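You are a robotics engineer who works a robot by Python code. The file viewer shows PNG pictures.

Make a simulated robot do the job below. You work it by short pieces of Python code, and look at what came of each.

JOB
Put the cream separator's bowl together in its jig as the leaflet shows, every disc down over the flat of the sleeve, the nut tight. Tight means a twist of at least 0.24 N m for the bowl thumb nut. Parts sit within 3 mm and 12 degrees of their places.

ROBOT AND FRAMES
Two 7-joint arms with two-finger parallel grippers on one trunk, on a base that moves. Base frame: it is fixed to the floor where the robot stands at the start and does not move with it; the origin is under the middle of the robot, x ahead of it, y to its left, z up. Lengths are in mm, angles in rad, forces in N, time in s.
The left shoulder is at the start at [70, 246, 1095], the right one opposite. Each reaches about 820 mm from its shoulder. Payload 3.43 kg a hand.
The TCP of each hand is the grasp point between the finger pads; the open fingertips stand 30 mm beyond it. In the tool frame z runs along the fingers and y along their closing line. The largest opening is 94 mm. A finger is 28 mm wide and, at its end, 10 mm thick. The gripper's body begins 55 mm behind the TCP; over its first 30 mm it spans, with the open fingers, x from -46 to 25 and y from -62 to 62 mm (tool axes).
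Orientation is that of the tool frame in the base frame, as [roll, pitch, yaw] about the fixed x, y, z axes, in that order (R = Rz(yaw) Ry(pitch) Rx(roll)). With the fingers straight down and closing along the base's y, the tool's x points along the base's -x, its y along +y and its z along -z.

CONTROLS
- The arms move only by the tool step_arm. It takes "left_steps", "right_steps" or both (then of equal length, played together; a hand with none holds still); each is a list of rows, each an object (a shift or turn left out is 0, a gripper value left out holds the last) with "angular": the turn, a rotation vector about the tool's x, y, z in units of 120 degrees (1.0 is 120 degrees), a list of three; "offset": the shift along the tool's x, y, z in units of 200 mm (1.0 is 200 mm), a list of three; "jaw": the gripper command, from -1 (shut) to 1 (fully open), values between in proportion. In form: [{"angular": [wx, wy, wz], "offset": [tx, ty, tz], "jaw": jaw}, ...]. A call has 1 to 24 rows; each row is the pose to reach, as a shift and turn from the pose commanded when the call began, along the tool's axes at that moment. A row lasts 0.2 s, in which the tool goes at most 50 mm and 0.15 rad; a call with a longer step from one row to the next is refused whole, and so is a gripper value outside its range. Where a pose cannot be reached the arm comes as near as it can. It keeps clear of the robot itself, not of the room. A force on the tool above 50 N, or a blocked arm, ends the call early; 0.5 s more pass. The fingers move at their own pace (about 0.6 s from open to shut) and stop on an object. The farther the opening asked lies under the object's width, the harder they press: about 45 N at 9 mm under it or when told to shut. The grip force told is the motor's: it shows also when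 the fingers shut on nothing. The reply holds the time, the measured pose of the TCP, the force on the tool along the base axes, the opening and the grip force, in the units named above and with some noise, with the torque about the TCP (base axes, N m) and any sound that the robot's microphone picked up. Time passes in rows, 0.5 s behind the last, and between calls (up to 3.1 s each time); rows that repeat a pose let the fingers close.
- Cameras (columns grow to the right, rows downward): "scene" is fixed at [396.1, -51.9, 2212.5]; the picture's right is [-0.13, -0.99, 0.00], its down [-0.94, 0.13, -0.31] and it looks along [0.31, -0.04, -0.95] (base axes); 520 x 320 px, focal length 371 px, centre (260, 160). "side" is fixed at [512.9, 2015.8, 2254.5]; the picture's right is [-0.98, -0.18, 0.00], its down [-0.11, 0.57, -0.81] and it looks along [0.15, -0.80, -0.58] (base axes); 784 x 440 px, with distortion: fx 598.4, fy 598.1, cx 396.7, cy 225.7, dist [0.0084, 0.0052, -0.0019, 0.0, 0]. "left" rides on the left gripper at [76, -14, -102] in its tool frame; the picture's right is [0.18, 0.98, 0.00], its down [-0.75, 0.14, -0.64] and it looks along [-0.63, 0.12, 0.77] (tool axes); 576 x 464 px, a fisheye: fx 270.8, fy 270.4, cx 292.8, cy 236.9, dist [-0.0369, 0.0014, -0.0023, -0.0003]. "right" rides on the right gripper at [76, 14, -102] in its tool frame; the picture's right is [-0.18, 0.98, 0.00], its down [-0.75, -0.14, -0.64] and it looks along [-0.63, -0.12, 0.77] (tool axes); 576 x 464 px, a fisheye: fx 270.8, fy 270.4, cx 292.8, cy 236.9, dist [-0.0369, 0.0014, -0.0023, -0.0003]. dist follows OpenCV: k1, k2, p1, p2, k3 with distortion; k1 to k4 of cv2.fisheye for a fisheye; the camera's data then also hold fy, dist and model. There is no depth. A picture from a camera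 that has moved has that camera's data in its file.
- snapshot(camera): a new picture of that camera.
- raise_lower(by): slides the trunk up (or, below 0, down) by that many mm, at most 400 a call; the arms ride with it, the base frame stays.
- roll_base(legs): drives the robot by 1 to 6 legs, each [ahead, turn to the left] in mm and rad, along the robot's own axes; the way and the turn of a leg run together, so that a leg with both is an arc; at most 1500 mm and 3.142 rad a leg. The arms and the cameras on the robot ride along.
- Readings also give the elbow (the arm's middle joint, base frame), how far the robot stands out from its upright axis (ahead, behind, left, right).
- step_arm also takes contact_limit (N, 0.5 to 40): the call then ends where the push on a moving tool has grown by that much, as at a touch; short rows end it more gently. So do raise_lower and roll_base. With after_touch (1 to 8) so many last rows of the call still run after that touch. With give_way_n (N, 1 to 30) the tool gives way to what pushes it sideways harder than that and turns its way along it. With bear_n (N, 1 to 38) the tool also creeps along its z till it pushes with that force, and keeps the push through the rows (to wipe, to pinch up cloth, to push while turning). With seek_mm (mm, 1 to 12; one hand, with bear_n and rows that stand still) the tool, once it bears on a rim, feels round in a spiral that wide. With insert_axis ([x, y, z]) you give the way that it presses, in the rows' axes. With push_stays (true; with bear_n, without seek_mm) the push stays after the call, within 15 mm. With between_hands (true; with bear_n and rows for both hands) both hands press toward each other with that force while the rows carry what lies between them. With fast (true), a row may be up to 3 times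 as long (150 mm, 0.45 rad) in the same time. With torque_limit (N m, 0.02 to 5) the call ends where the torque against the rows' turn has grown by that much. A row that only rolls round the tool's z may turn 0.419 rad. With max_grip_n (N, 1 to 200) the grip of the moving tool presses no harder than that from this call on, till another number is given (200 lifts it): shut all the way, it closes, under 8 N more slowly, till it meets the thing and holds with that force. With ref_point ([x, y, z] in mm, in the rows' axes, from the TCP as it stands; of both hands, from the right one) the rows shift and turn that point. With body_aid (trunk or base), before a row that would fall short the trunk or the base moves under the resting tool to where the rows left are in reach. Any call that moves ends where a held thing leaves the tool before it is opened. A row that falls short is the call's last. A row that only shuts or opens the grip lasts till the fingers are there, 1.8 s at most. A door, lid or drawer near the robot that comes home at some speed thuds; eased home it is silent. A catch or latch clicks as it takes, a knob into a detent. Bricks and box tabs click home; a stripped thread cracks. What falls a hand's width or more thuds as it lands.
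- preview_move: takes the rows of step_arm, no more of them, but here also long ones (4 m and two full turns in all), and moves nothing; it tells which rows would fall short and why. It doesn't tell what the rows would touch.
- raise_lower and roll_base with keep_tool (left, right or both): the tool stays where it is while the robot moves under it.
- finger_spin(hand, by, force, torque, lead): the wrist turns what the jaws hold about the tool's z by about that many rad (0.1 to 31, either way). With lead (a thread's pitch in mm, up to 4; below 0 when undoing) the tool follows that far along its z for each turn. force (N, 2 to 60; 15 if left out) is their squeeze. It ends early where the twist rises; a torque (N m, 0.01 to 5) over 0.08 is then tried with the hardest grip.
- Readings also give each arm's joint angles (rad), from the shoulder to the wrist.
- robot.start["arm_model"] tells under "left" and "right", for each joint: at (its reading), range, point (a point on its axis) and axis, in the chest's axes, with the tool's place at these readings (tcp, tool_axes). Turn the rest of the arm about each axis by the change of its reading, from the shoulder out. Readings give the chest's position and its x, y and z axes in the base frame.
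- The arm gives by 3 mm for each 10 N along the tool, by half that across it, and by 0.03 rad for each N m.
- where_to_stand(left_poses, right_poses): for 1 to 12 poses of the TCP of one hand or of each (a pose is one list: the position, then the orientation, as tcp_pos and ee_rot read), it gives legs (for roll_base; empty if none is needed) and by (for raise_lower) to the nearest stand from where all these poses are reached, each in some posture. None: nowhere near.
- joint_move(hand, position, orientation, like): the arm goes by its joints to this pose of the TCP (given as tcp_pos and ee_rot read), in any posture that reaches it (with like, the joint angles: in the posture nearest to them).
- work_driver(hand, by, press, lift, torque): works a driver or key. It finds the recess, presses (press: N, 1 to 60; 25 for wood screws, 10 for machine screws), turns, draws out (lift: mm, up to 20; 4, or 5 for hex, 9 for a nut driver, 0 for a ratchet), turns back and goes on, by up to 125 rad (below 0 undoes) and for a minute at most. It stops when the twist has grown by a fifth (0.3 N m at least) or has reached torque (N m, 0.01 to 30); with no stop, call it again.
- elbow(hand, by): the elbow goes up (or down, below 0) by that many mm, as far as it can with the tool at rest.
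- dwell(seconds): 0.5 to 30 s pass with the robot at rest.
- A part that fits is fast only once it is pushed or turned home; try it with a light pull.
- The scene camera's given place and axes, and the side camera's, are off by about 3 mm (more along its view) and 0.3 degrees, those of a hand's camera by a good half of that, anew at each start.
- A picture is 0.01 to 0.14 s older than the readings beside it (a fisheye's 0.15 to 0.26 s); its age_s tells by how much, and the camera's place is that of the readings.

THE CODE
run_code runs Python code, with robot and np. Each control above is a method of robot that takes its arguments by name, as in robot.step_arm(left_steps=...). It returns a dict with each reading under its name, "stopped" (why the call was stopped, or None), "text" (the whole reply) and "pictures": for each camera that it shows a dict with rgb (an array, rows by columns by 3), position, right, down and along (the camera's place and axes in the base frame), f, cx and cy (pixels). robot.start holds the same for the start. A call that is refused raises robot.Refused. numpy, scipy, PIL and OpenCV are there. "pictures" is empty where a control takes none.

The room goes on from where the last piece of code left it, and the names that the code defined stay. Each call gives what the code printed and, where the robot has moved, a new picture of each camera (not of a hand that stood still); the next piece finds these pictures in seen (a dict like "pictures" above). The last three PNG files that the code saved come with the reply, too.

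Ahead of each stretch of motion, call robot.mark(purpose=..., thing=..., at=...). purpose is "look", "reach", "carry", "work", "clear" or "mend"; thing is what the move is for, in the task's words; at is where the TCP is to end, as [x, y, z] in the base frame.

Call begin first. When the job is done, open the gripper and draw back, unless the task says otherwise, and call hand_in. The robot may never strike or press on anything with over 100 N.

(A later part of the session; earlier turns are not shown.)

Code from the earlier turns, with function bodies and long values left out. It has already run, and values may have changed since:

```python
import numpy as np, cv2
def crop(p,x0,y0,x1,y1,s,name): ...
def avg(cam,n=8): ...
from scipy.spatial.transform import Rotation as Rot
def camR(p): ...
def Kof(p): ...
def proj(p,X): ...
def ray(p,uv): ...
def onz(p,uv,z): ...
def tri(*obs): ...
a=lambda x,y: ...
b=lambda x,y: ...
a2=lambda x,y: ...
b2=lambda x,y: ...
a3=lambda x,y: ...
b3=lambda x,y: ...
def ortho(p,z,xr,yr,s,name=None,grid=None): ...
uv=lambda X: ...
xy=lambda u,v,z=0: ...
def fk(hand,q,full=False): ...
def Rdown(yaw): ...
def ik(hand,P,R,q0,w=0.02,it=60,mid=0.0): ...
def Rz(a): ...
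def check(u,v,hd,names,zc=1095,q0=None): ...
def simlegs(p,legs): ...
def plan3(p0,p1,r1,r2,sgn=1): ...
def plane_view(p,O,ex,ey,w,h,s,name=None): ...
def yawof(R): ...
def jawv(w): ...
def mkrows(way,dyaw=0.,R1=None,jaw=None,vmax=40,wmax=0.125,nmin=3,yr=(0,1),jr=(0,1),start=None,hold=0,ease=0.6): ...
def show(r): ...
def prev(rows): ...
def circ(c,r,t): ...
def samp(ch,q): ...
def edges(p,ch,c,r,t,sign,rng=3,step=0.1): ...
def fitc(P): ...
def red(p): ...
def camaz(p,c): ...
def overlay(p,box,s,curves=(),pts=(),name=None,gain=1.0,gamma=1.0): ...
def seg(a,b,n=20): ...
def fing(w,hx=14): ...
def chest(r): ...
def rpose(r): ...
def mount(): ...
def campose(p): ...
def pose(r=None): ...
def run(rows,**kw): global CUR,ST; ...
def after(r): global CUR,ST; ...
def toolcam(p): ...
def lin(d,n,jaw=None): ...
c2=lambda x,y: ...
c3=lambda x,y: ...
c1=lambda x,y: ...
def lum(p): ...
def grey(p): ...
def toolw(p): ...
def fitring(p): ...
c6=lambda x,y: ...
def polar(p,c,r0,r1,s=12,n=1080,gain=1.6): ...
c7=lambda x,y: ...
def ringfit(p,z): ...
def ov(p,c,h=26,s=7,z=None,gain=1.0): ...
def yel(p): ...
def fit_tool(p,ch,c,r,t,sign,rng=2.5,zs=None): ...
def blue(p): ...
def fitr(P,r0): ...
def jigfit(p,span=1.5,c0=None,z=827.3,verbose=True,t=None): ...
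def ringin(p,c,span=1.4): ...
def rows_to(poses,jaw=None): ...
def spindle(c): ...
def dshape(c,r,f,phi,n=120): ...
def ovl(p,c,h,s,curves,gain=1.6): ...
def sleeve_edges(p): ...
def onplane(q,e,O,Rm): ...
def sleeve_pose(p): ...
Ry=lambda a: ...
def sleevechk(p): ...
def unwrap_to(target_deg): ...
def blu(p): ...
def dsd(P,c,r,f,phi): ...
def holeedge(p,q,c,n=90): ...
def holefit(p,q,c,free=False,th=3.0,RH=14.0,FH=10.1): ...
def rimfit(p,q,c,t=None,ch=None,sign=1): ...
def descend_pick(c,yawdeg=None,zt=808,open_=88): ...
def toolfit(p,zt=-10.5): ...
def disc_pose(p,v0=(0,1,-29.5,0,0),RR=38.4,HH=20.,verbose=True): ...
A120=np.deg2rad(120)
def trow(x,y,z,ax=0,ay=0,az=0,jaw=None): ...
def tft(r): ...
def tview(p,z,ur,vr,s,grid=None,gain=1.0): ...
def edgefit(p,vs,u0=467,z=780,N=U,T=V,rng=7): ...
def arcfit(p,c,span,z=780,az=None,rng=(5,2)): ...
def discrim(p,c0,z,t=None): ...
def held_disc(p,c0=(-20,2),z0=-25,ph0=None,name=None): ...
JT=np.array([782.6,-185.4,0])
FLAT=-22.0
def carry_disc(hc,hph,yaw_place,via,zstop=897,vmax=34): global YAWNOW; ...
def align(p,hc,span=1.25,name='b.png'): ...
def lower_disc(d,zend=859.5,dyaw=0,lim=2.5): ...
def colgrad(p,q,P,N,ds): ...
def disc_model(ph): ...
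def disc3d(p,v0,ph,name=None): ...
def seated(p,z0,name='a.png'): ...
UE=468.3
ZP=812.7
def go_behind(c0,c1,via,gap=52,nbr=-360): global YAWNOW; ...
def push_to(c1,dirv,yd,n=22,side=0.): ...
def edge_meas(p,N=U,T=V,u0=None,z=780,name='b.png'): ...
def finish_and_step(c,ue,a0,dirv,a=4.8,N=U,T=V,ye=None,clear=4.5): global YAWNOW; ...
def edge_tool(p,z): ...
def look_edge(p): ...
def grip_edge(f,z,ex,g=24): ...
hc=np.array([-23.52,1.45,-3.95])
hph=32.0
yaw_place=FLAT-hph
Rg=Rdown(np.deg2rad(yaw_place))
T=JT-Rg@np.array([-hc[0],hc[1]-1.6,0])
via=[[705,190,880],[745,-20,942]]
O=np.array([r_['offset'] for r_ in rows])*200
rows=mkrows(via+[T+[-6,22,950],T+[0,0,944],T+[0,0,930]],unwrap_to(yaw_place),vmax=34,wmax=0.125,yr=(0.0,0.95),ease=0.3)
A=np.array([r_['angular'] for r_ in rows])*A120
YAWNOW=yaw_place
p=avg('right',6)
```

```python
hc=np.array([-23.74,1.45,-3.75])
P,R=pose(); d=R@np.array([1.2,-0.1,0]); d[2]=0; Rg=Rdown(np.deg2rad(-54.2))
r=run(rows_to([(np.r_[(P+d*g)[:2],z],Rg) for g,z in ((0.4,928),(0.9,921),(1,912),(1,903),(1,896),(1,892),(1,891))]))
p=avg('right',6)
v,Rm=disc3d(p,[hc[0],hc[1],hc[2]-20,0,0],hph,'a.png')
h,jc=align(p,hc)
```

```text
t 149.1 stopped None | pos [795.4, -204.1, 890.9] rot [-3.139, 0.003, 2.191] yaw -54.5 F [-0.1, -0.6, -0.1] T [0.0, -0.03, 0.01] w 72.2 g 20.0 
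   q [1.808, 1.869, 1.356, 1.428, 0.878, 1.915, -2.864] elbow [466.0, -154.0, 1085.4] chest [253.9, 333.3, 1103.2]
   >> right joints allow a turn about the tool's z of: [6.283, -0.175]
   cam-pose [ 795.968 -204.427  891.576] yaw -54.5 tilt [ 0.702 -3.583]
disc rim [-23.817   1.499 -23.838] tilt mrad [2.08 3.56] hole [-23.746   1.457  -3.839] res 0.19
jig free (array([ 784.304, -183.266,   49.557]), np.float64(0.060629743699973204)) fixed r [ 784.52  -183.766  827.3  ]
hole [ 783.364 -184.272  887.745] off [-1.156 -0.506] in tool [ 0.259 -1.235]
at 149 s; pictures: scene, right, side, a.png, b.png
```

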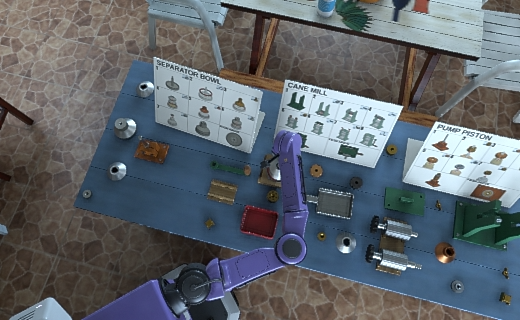

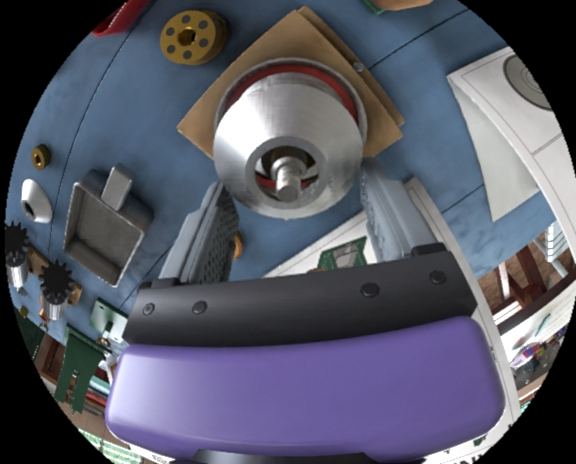

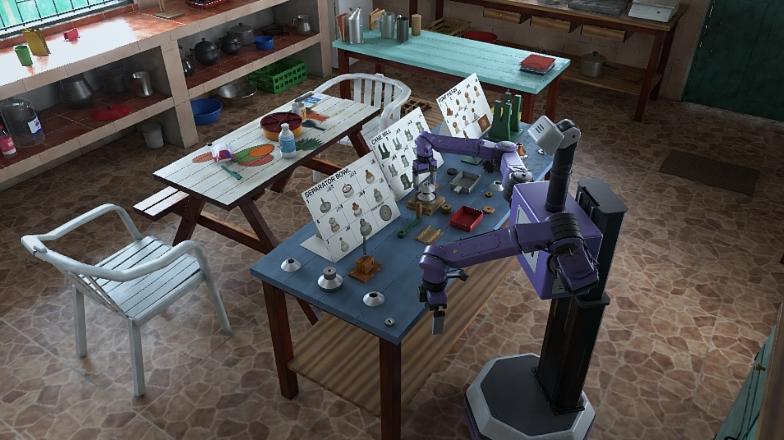

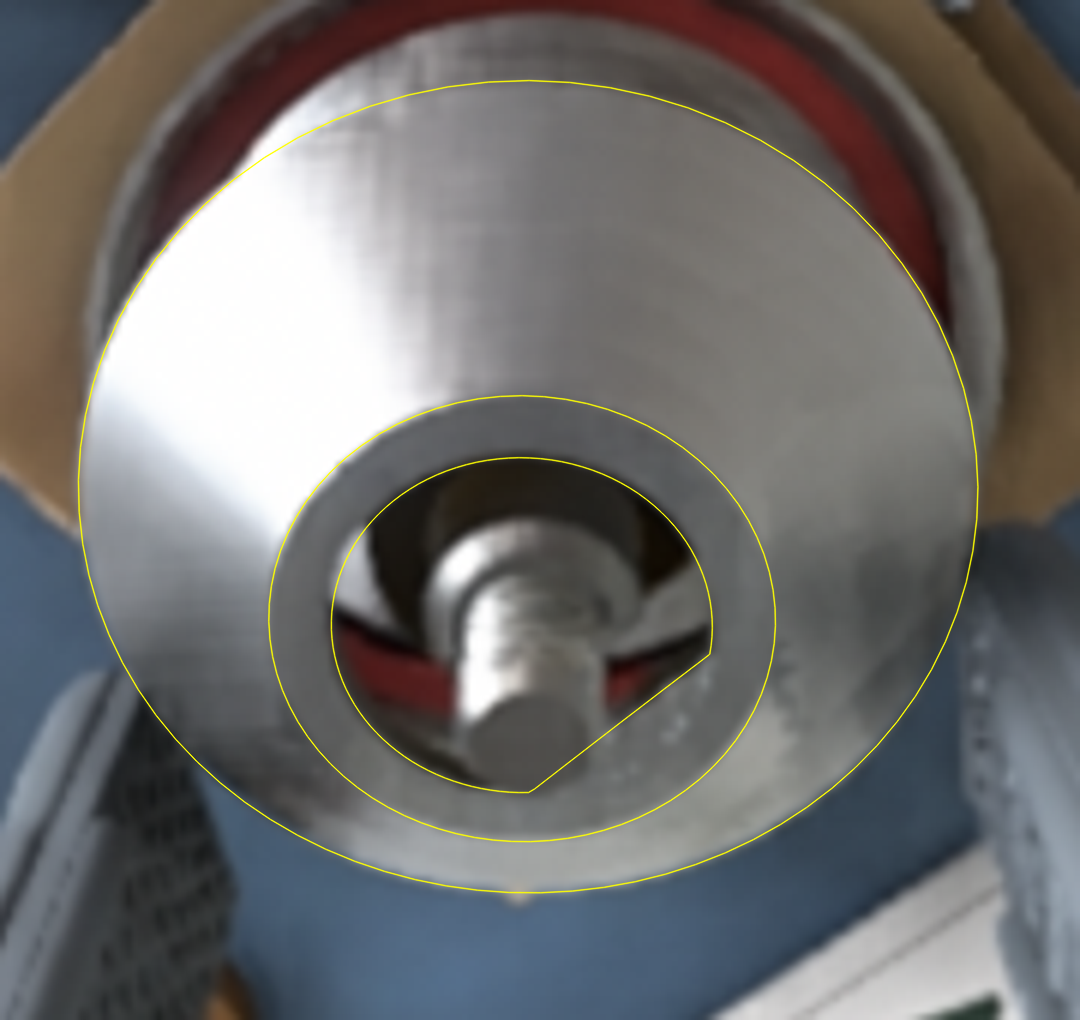

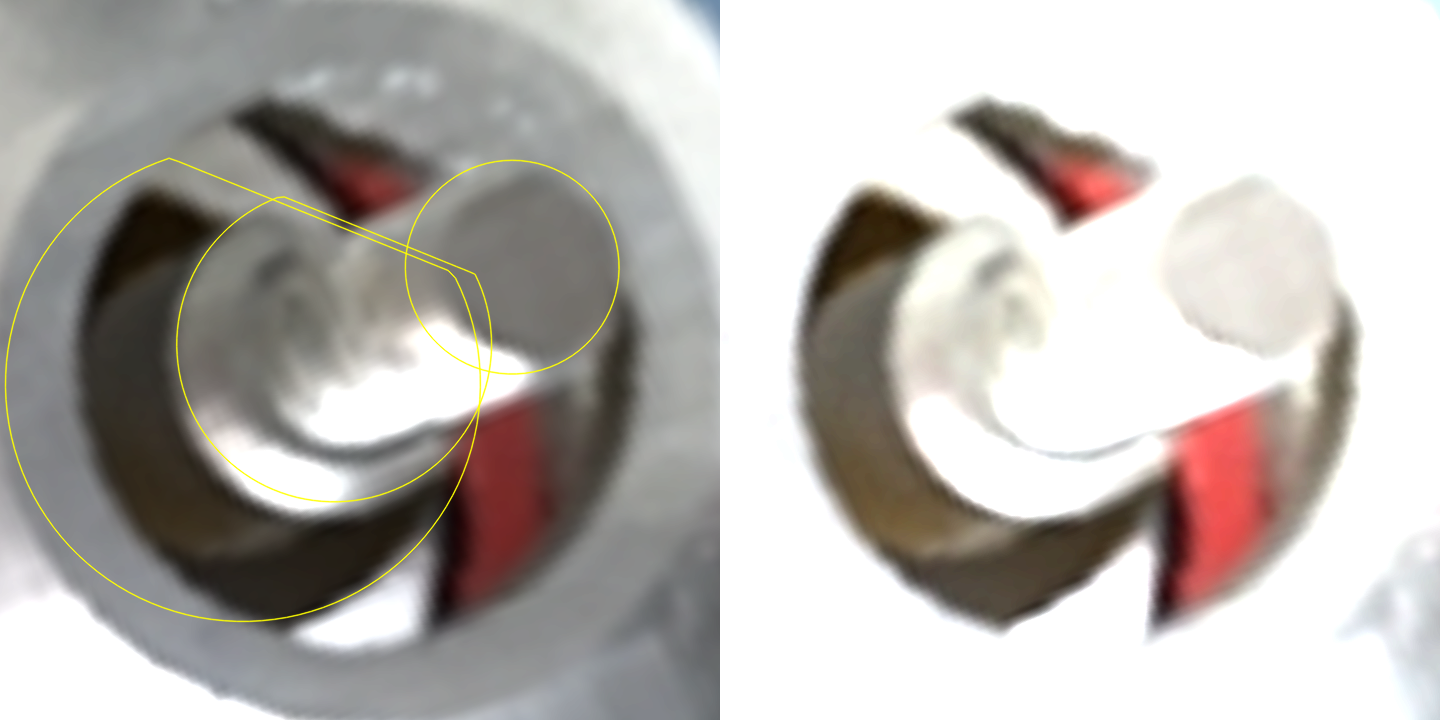

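```python
robot.mark(purpose='carry',thing='disc (second) over the sleeve flat',at=[796,-204,859.5])
P,R=pose(); d=R@np.array([0.15,0.75,0]); d[2]=0; Rg=Rz(np.deg2rad(0.3))@R
r=run(rows_to([(np.r_[(P+d*g)[:2],z],Rg) for g,z in ((0.7,889.5),(1,887.5),(1,885.5),(1,883.5),(1,882),(1,880.5),(1,879),(1,877.5))]),contact_limit=2.5)
p=avg('right',6)
v,Rm=disc3d(p,[hc[0],hc[1],hc[2]-20,0,0],hph,'a.png')
h,jc=align(p,hc)
```

```text
t 151.3 stopped stopped in row 8 (right hand): the force on the tool changed by as much as was asked; the commanded pose now lies on the row's line, as far along as the tool got | pos [796.2, -201.6, 879.5] rot [-3.141, 0.0, 2.198] yaw -54.1 F [0.7, -0.4, -0.9] T [0.01, 0.0, -0.04] w 71.1 g 21.5 
   q [1.819, 1.869, 1.316, 1.424, 0.906, 1.871, -2.852] elbow [464.6, -153.1, 1080.8] chest [254.0, 333.2, 1103.1]
   >> right joints allow a turn about the tool's z of: [6.283, -0.175]
   >> stopped in row 8 (right hand): the force on the tool changed by as much as was asked; the commanded pose now lies on the row's line, as far along as the tool got
   cam-pose [ 796.638 -202.765  877.809] yaw -54.0 tilt [-2.347  0.177]
disc rim [-25.581   1.331 -20.394] tilt mrad [-18.05   18.387] hole [-25.214   1.692  -0.401] res 0.27
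jig free (array([ 784.466, -182.446,   49.665]), np.float64(0.06293074320603509)) fixed r [ 784.629 -182.826  827.3  ]
hole [ 783.856 -182.701  874.092] off [-0.773  0.125] in tool [ 0.555 -0.552]
at 151 s; pictures: scene, right, side, a.png, b.png
```

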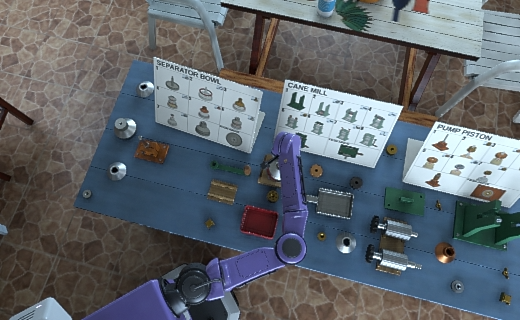

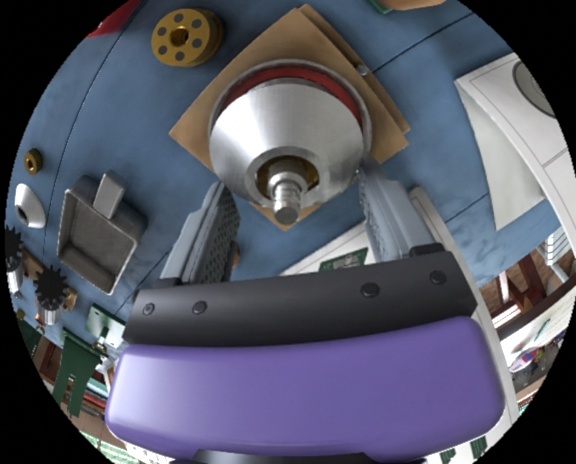

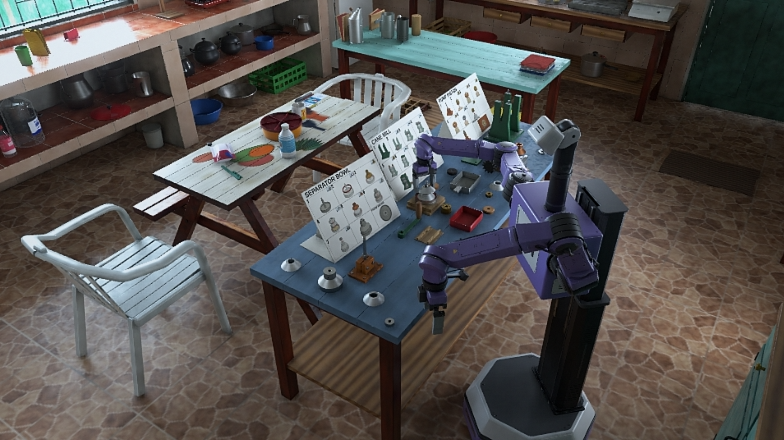

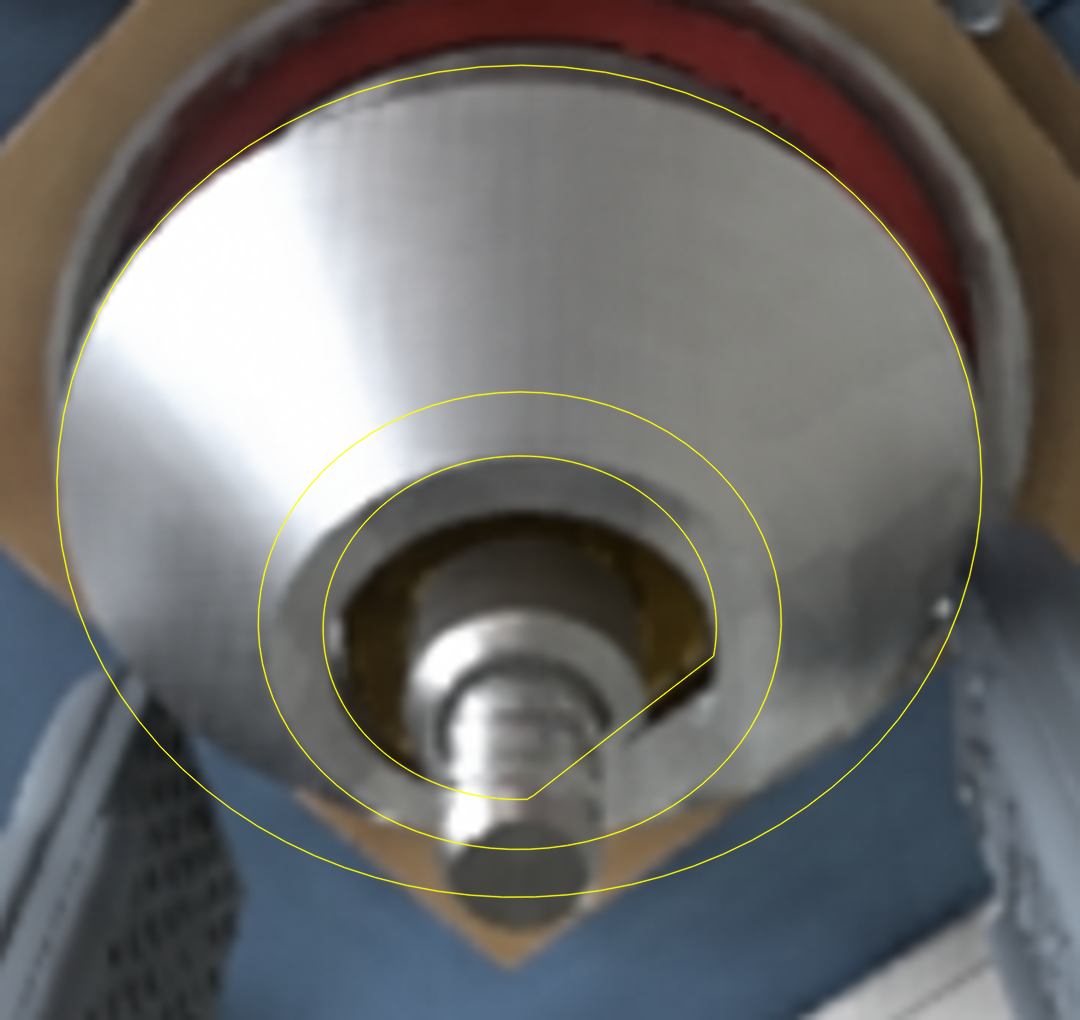

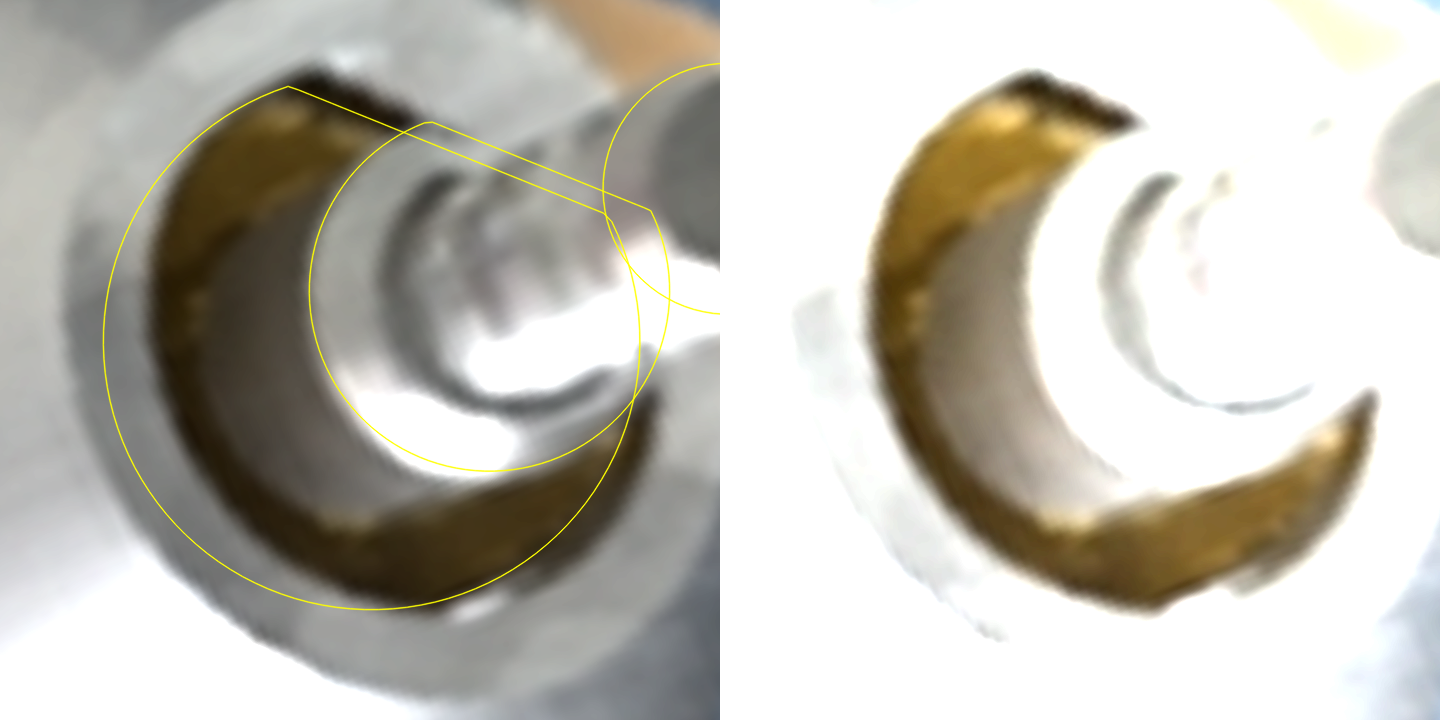

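```python
best=None
for t0 in (0.12,0.18,0.24):
    v0=[-23.8+1,1.45,-23.8+14*t0,0,t0]
    v,Rm=disc3d(p,v0,hph,None)
v,Rm=disc3d(p,v,hph,'a.png')
P,R=pose(); Rw=R@np.diag([-1,1,-1.])
for nm,zz in (('top',20),('under',17)):
    h=P+Rw@(v[:3]+zz*Rm[:,2]); print(nm,h,'off tool',R[:2,:2].T@(h-jc)[:2])
print('near edge under',P+Rw@(v[:3]+Rm@[-13.95,0,17]),'far edge under',P+Rw@(v[:3]+Rm@[12.5,0,17]))
print(tft(r))
```

```text
disc rim [-25.936   1.467 -21.522] tilt mrad [  4.209 214.28 ] hole [-21.683   1.383  -1.979] res 0.17
disc rim [-25.933   1.466 -21.521] tilt mrad [  4.173 214.045] hole [-21.684   1.383  -1.978] res 0.18
disc rim [-25.986   1.622 -21.071] tilt mrad [ 12.836 223.796] hole [-21.547   1.367  -1.572] res 0.13
disc rim [-25.933   1.471 -21.514] tilt mrad [  4.363 213.785] hole [-21.69    1.385  -1.97 ] res 0.18
top [ 785.012 -184.399  875.869] off tool [-1.498 -0.614]
under [ 784.642 -183.876  872.939] off tool [-0.857 -0.606]
near edge under [ 776.635 -172.848  875.919] far edge under [ 791.816 -193.757  870.268]
(array([-0.736,  0.333,  0.898]), array([-0.006,  0.008,  0.04 ]))
at 151 s; pictures: a.png
```

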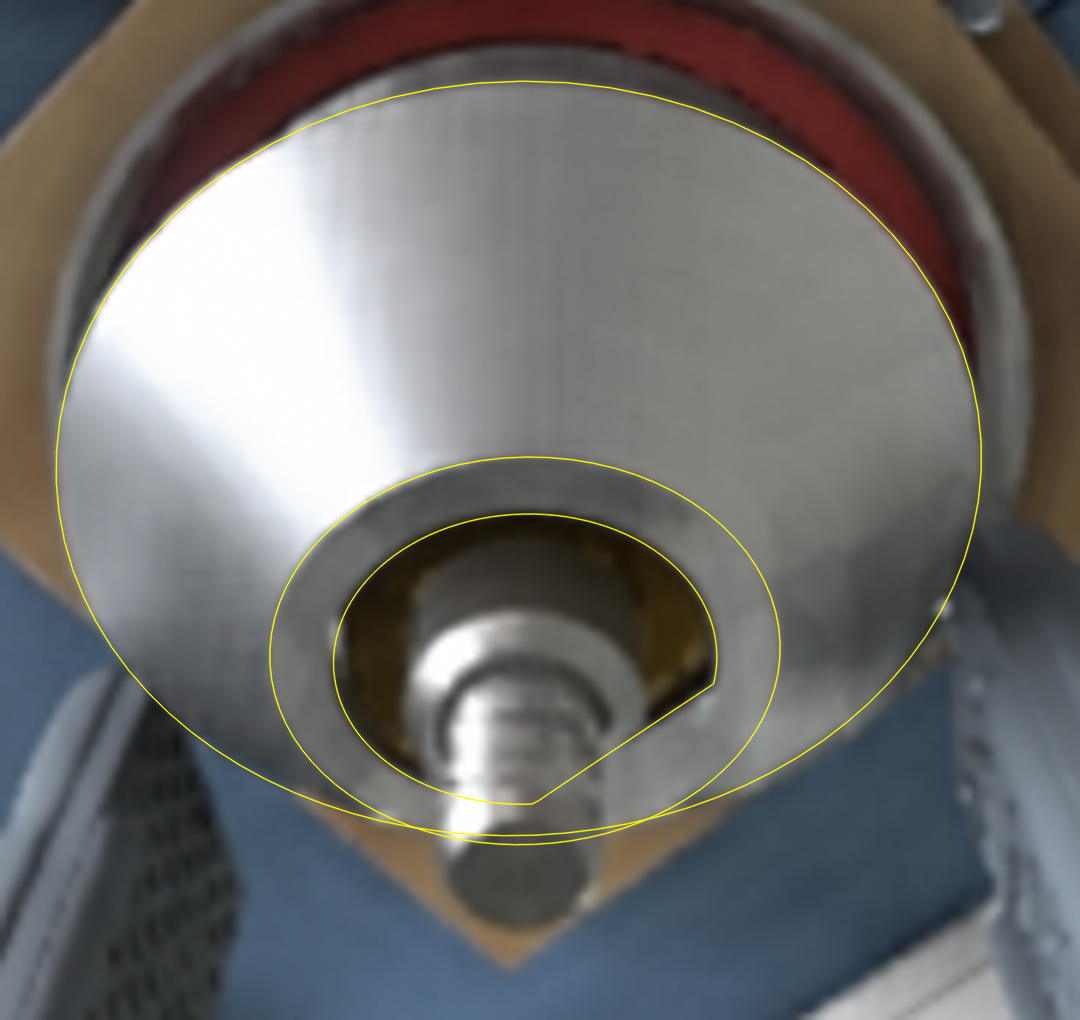

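```python
robot.mark(purpose='mend',thing='disc (second) caught on the sleeve top',at=[791,-195,875])
P,R=pose(); Rw=R@np.diag([-1,1,-1.]); C=P+Rw@(v[:3]+Rm@[-13.95,0,17])
ex=R[:,0]*[1,1,0]; ex/=np.linalg.norm(ex)
def rock(a,s,dz):
    Q=Rot.from_rotvec(-a*R[:,1]).as_matrix(); return (C+Q@(P-C)+ex*s+[0,0,dz],Q@R)
ps=[rock(0.04,0.4,0.2),rock(0.09,1.3,0.3),rock(0.12,2.1,0.2),rock(0.12,2.4,-0.8),rock(0.12,2.3,-2.2),rock(0.12,2.1,-3.8),rock(0.12,2.0,-5.5)]
print(ps[-1][0])
r=run(rows_to(ps),contact_limit=3.5)
p=avg('right',6)
v2,Rm2=disc3d(p,v,hph,'a.png')
P,R=pose(); Rw=R@np.diag([-1,1,-1.]); jc=jigfit(p,1.1)
print('hole under',P+Rw@(v2[:3]+17*Rm2[:,2]),'axis',Rw@Rm2[:,2],'near',P+Rw@(v2[:3]+Rm2@[-13.95,0,17]))
```

```text
[ 795.184 -200.75   876.6  ]
t 153.3 stopped None | pos [794.5, -201.2, 879.7] rot [3.14, 0.119, 2.199] yaw -54.0 F [0.5, -1.5, 0.0] T [0.0, 0.0, -0.02] w 70.7 g 21.8 
   q [1.827, 1.934, 1.314, 1.553, 0.826, 1.791, -2.742] elbow [446.7, -159.3, 1075.9] chest [254.0, 333.3, 1103.2]
   >> right joints allow a turn about the tool's z of: [6.283, -0.349]
   cam-pose [ 794.2   -200.388  878.242] yaw -54.0 tilt [ 68.726 -93.257]
disc rim [-25.949   1.456 -21.622] tilt mrad [  1.549 206.832] hole [-21.842   1.425  -2.048] res 0.20
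jig free (array([ 783.251, -182.271,   49.668]), np.float64(0.09815383851123372)) fixed r [ 783.41  -182.634  827.3  ]
hole under [ 782.574 -181.975  870.692] axis [ 0.052 -0.075  0.996] near [ 774.397 -170.744  871.955]
at 153 s; pictures: scene, right, side, a.png
```

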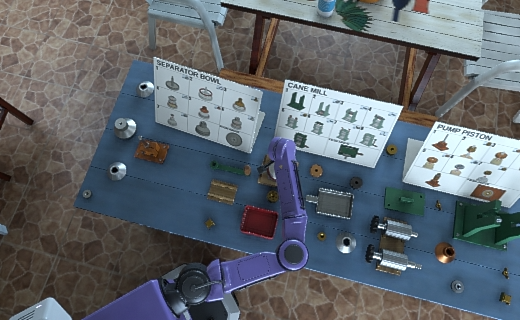

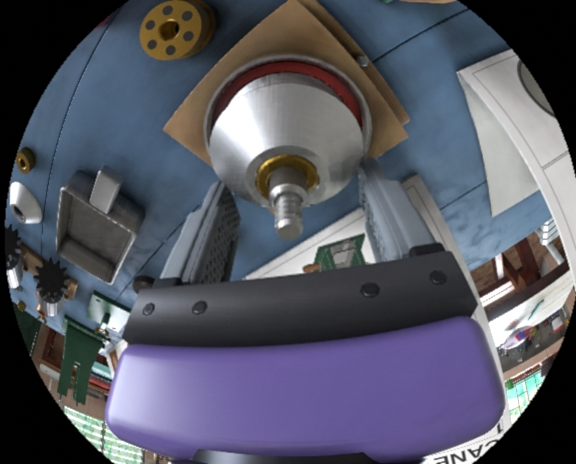

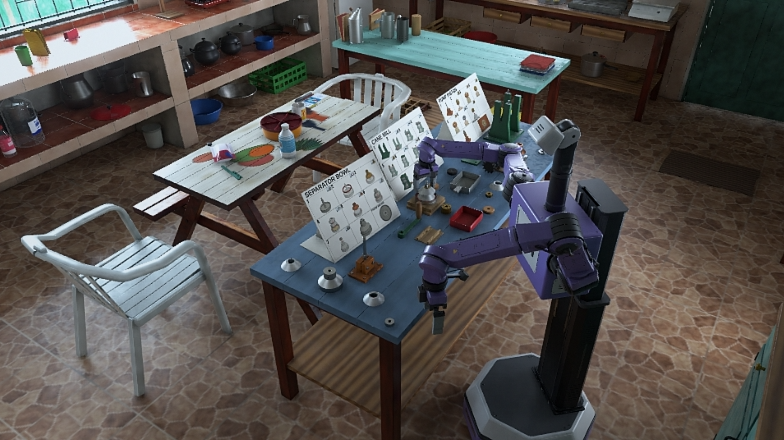

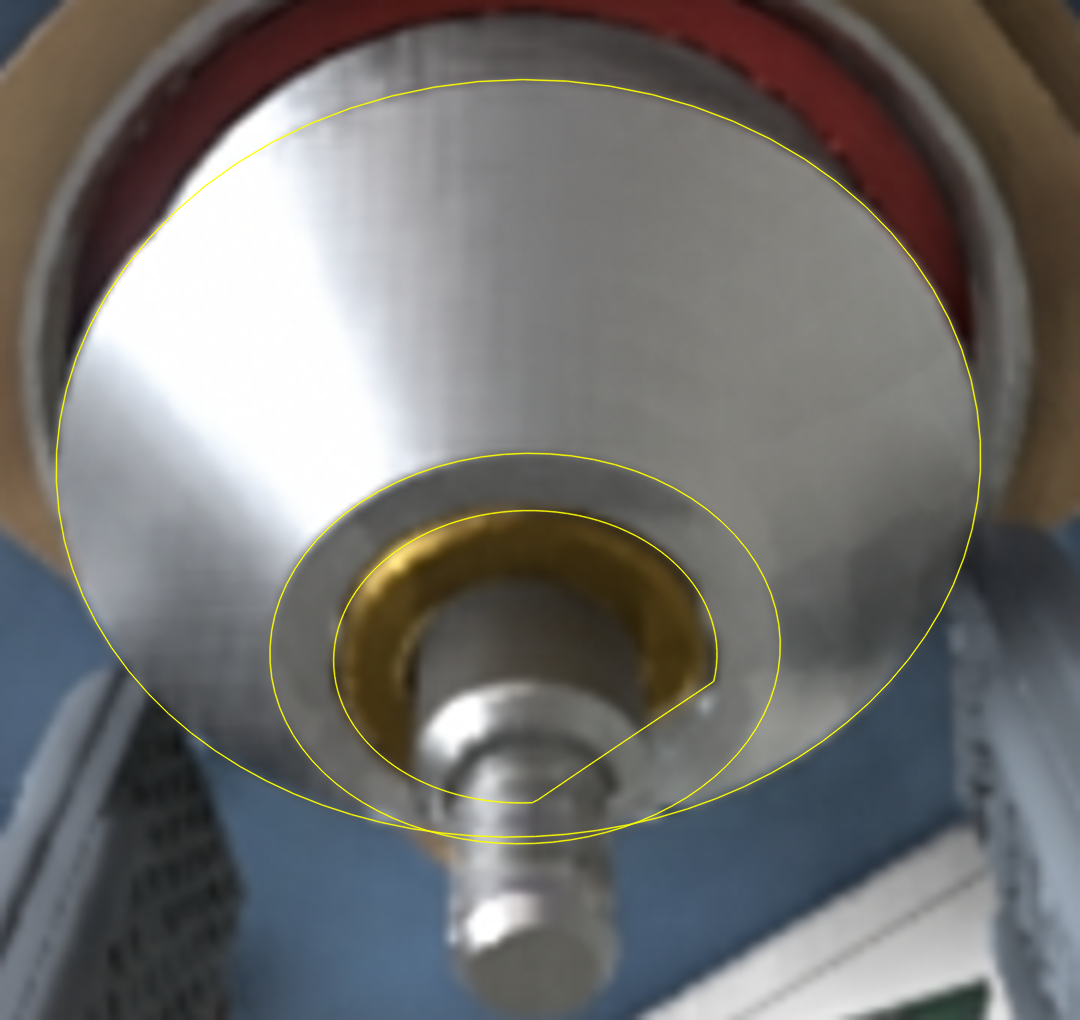

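```python
robot.mark(purpose='carry',thing='disc (second) down the sleeve',at=[795,-201,861])
P,R=pose()
r=run(rows_to([(np.r_[(P-ex*s)[:2],z],R) for s,z in ((0.1,876),(0.3,873),(0.5,869.5),(0.6,866),(0.7,863),(0.7,861))]),contact_limit=3.5)
p=avg('right',6)
v2,Rm2=disc3d(p,v2,hph,'a.png')
P,R=pose(); Rw=R@np.diag([-1,1,-1.]); jc=jigfit(p,1.1)
print('hole under',P+Rw@(v2[:3]+17*Rm2[:,2]),'axis',Rw@Rm2[:,2],'rim',P+Rw@v2[:3])
```

```text
t 155.0 stopped None | pos [795.2, -202.6, 860.3] rot [3.141, 0.119, 2.199] yaw -54.0 F [0.5, 0.7, -0.4] T [0.02, 0.04, -0.03] w 70.7 g 21.6 
   q [1.841, 1.929, 1.258, 1.538, 0.852, 1.731, -2.716] elbow [447.1, -157.3, 1073.2] chest [253.9, 333.4, 1103.2]
   >> right joints allow a turn about the tool's z of: [6.283, -0.349]
   cam-pose [ 794.962 -202.797  861.317] yaw -54.0 tilt [ 67.355 -94.92 ]
disc rim [-26.374   1.491 -21.799] tilt mrad [ -1.146 159.046] hole [-23.207   1.513  -2.051] res 0.19
jig free (array([ 783.604, -182.687,   49.218]), np.float64(0.09320172189389808)) fixed r [ 783.973 -183.524  827.3  ]
hole under [ 782.708 -183.349  853.58 ] axis [ 0.027 -0.033  0.999] rim [ 782.252 -182.789  836.595]
at 155 s; pictures: scene, right, side, a.png
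```

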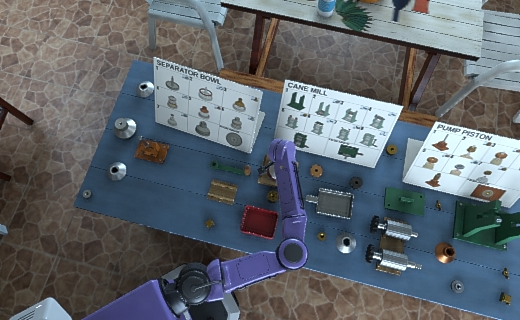

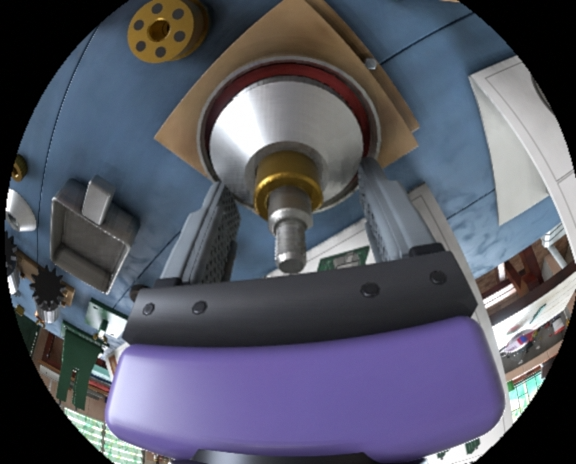

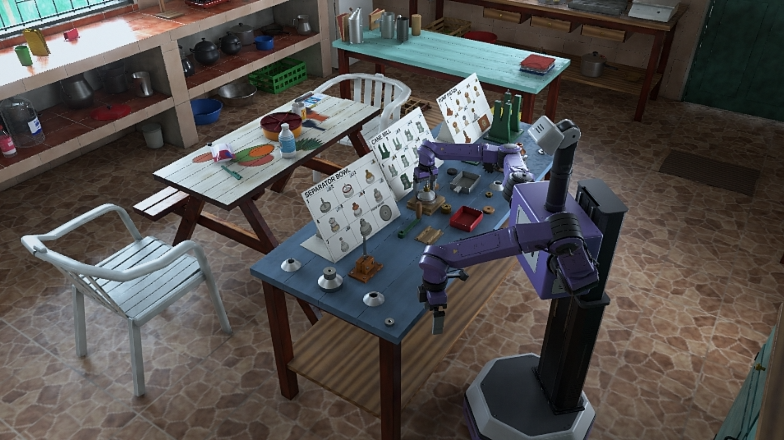

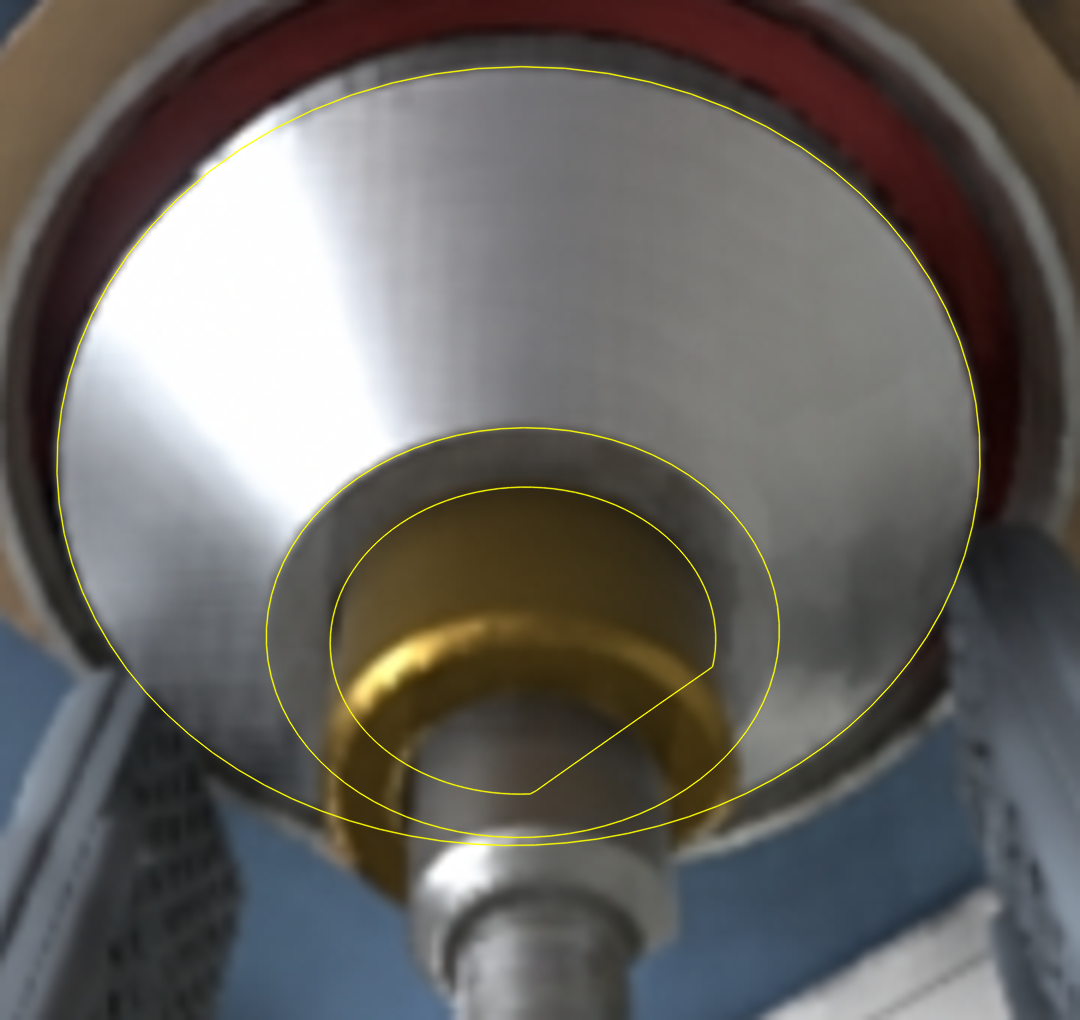

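```python
robot.mark(purpose='clear',thing='disc (second)',at=[795,-202,861])
r=run([{'jaw':jawv(86)}])
p=avg('right',8)
c=seated(p,830)
```

```text
t 155.6 stopped None | pos [795.3, -202.9, 859.9] rot [3.141, 0.119, 2.199] yaw -54.0 F [0.3, -0.4, -0.9] T [0.01, 0.03, 0.01] w 85.8 g 0.0 
   q [1.841, 1.927, 1.257, 1.536, 0.852, 1.73, -2.716] elbow [447.1, -157.3, 1073.2] chest [253.9, 333.3, 1103.2]
   >> right joints allow a turn about the tool's z of: [6.283, -0.349]
   cam-pose [ 794.955 -203.095  861.012] yaw -54.0 tilt [ 67.365 -94.86 ]
jig free (array([ 784.043, -183.576,   49.973]), np.float64(0.09458037048986867)) fixed r [ 784.057 -183.606  827.3  ]
disc rim [-27.02    1.853 -28.445] tilt mrad [ -5.331 115.713] hole [-24.711   1.96   -8.579] res 0.19
seated rim at [ 782.613 -182.983  829.615] off [-1.444  0.623] axis [0.005 0.005 1.   ]
at 156 s; pictures: scene, right, side, a.png
```

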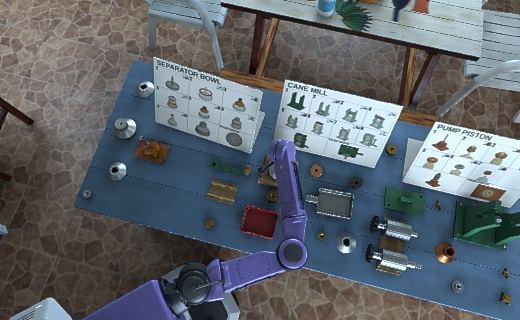

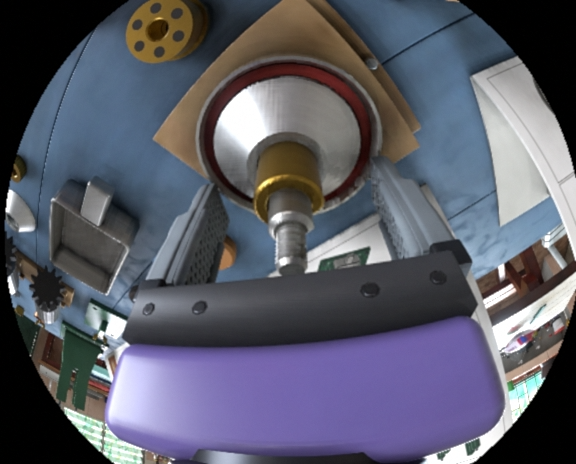

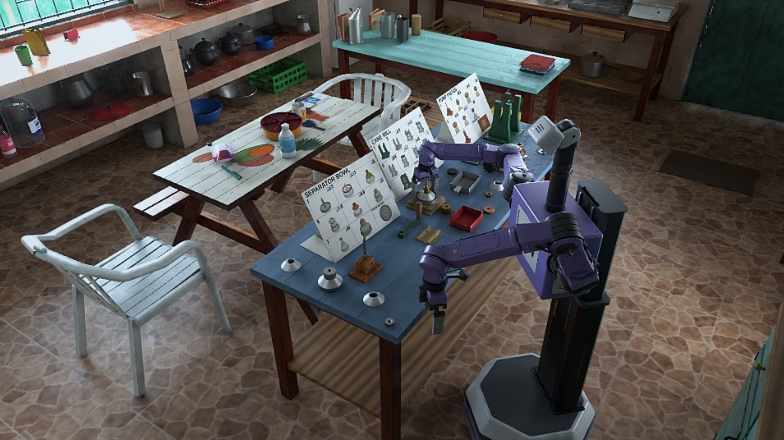

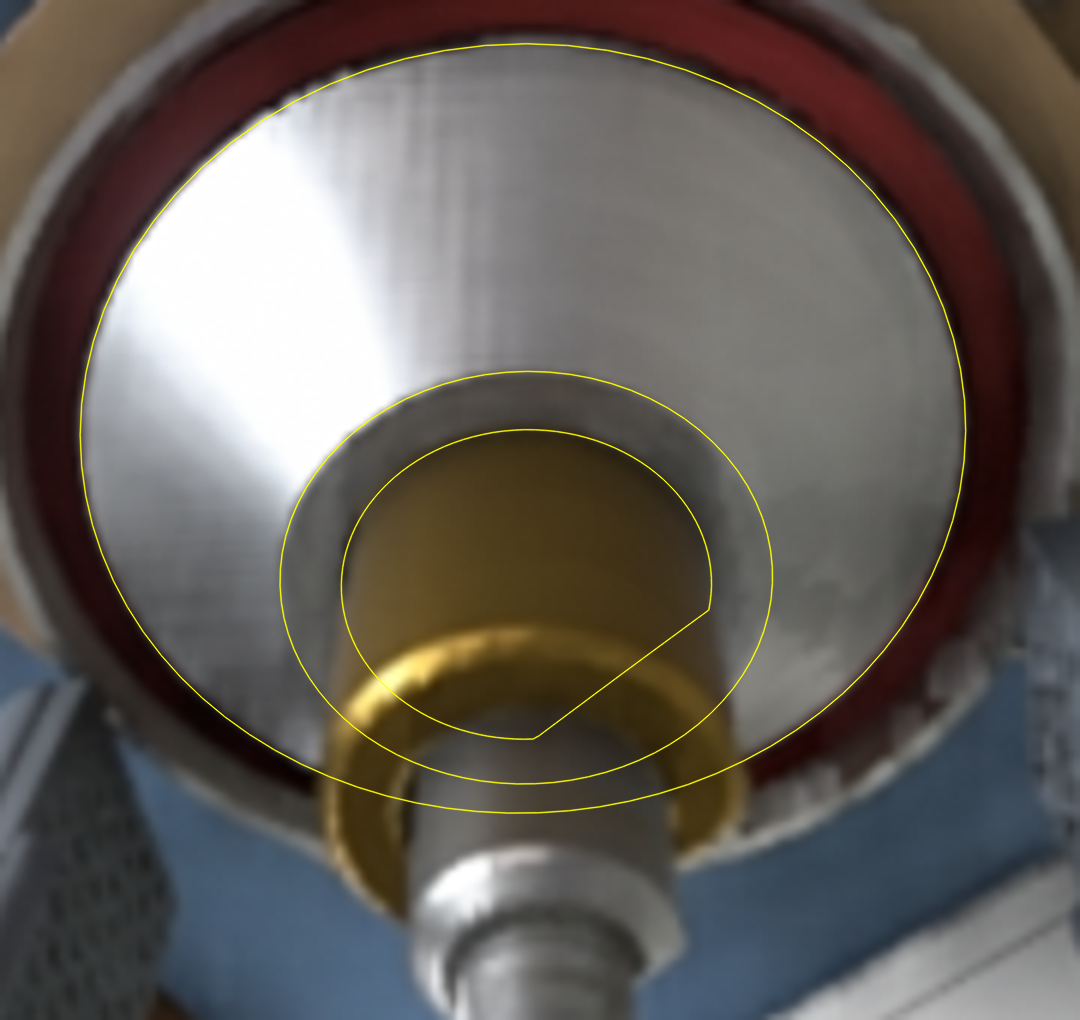

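```python
def chk(rows):
    O=np.array([[0,0,0]]+[r_.get('offset',[0,0,0]) for r_ in rows])*200; A=Rot.from_rotvec(np.array([[0,0,0]]+[r_.get('angular',[0,0,0]) for r_ in rows])*A120)
    s=np.linalg.norm(np.diff(O,axis=0),axis=1); w=(A[:-1].inv()*A[1:]).magnitude()
    print(len(rows),'rows, max step %.1f mm %.3f rad'%(s.max(),w.max())); return s.max()<50 and w.max()<0.15
def trace(rows):
    P,R=pose()
    for r_ in rows:
        X=P+R@np.array(r_['offset'])*200; Rr=R@Rot.from_rotvec(np.array(r_['angular'])*A120).as_matrix()
        print(np.round(X),np.round(uv(X)),'yaw %.0f'%np.rad2deg(yawof(Rr)),'jaw %.0f'%((r_.get('jaw',np.nan)+1)*47))
P,R=pose()
c0=np.array([882.3,460.0,0]); c1=xy(UE+12,748,0); print(c1,uv(c0))
dirv=(c1-c0)/np.linalg.norm(c1-c0); yd=np.rad2deg(np.arctan2(dirv[1],dirv[0]))%360-360; Bk=c0-dirv*52
rows=mkrows([P+[0,2,50],P+[4,45,84],[830,200,945],[900,400,915],Bk+[0,0,850],Bk+[0,0,ZP]],unwrap_to(yd),jaw=44,vmax=40,wmax=0.135,yr=(0.03,0.9),jr=(0.25,0.7),ease=0.4)
chk(rows); trace(rows); _=prev(rows)
```

```text
[727.321 511.074   0.   ] [643.089 759.269   0.   ]
24 rows, max step 40.1 mm 0.144 rad
[ 795. -203.  884.] [813. 113. 884.] yaw -54 jaw 86
[ 795. -201.  909.] [812. 114. 909.] yaw -59 jaw 86
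[ 796. -188.  932.] [808. 127. 932.] yaw -65 jaw 86
[ 799. -161.  945.] [800. 153. 945.] yaw -71 jaw 86
[ 801. -129.  945.] [791. 183. 945.] yaw -77 jaw 86
[804. -95. 945.] [780. 216. 945.] yaw -84 jaw 86
[806. -59. 945.] [769. 250. 945.] yaw -92 jaw 85
[809. -22. 945.] [757. 285. 945.] yaw -100 jaw 81
[811.  17. 945.] [745. 322. 945.] yaw -107 jaw 76
[814.  56. 945.] [733. 359. 945.] yaw -116 jaw 72
[818.  95. 945.] [721. 397. 945.] yaw -124 jaw 67
[822. 135. 945.] [710. 436. 945.] yaw -132 jaw 63
[826. 175. 945.] [699. 474. 945.] yaw -140 jaw 58
[833. 215. 945.] [690. 513. 945.] yaw -148 jaw 54
[842. 253. 943.] [684. 552. 943.] yaw -156 jaw 49
[853. 289. 940.] [680. 590. 940.] yaw -164 jaw 45
[865. 324. 935.] [679. 627. 935.] yaw -172 jaw 44
[879. 357. 928.] [679. 662. 928.] yaw -179 jaw 44
[893. 387. 920.] [681. 695. 920.] yaw 174 jaw 44
[908. 412. 907.] [685. 724. 907.] yaw 167 jaw 44
[921. 430. 886.] [690. 746. 886.] yaw 162 jaw 44
[930. 442. 862.] [694. 761. 862.] yaw 162 jaw 44
[932. 444. 836.] [695. 763. 836.] yaw 162 jaw 44
[932. 444. 813.] [695. 763. 813.] yaw 162 jaw 44
24 rows: every row is in reach
at 156 s; pictures: scene, side
```

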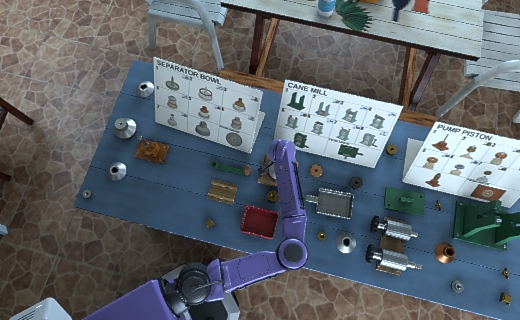

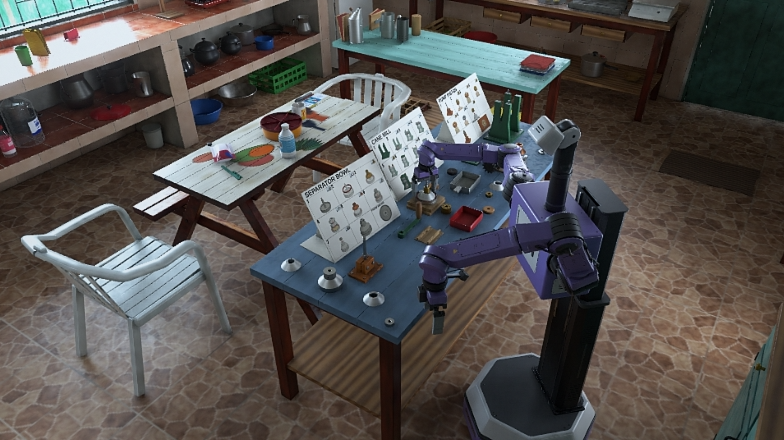

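```python
robot.mark(purpose='reach',thing='disc (third)',at=[float(Bk[0]),float(Bk[1]),float(ZP)])
r=run(rows); YAWNOW=yd
p=avg('right',6); P,R=pose()
c,res=arcfit(p,c0,0.5,780); print(c,res,'in tool',R.T@(np.array([c[0],c[1],P[2]])-P))
PB=p
```

```text
t 161.0 stopped None | pos [931.2, 442.0, 809.1] rot [3.141, -0.002, -0.318] yaw 161.8 F [0.8, -0.8, 3.4] T [0.08, 0.01, -0.01] w 44.7 g 0.1 
   q [1.403, 0.136, 1.573, 0.548, 0.981, 1.702, 0.595] elbow [679.7, 228.2, 1052.5] chest [253.6, 333.5, 1100.7]
   >> right joints allow a turn about the tool's z of: [2.443, -3.491]
   cam-pose [931.095 441.866 809.631] yaw 161.9 tilt [ 4.631 -1.433]
[881.909 454.387 780.   ] 0.09062322273750922 in tool [-50.64    3.393  -0.246]
at 161 s; pictures: scene, right, side
```

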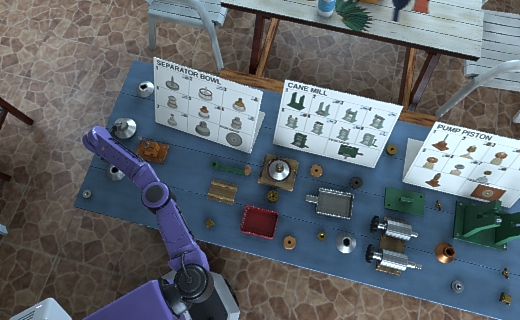

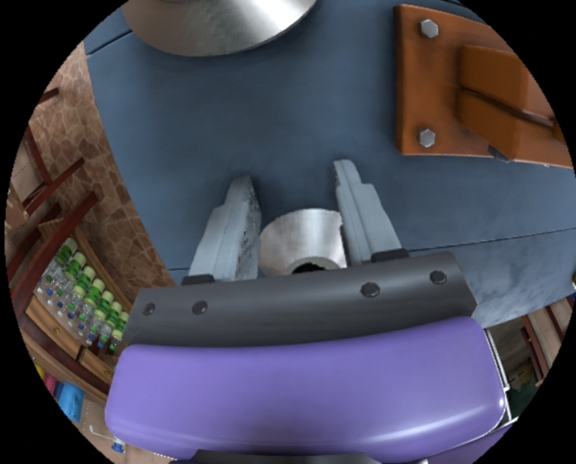

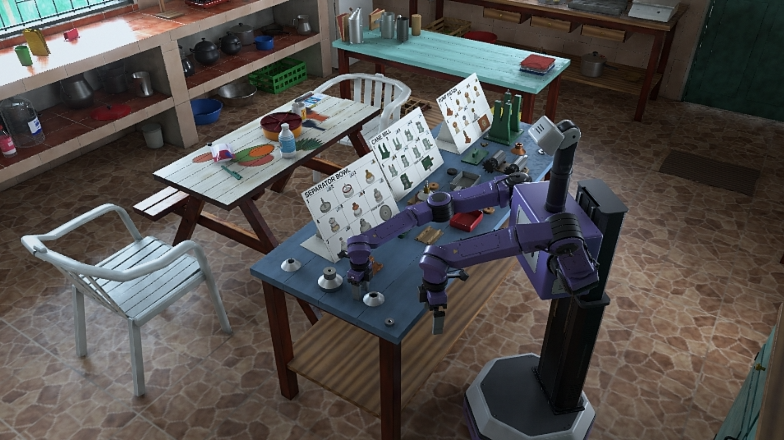

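```python
robot.mark(purpose='work',thing='disc (third) slid to the table edge',at=[float(k) for k in c1-dirv*40+[0,0,ZP]])
P,R=pose(); c1=xy(UE+12,746,0); E=c1-dirv*40+[0,0,ZP+0.3]; Rg=Rdown(np.deg2rad(yd)); S0=np.r_[(P+R[:,1]*2)[:2],ZP+0.8]
n=22; t=np.arange(1,n+1)/n; t=0.25*t+0.75*(3*t*t-2*t**3)
r=run(rows_to([(S0*(1-g)+E*g,Rg) for g in t]))
c,ue,a0=edge_meas(avg('right',6))
```

```text
t 166.0 stopped None | pos [766.0, 500.4, 814.5] rot [3.139, -0.002, -0.316] yaw 161.9 F [0.3, -0.5, 1.3] T [0.04, -0.01, 0.0] w 44.7 g 0.0 
   q [1.347, 0.316, 1.595, 1.361, 0.81, 1.792, 1.187] elbow [692.4, 177.4, 1038.8] chest [253.6, 334.3, 1103.0]
   >> right joints allow a turn about the tool's z of: [2.618, -4.363]
   cam-pose [764.315 499.65  814.343] yaw 161.8 tilt [ 3.597 -3.042]
disc 481.5 747.6 res 0.10 edge 466.9 468.2 margin 13.9
at 166 s; pictures: scene, right, side, b.png
```

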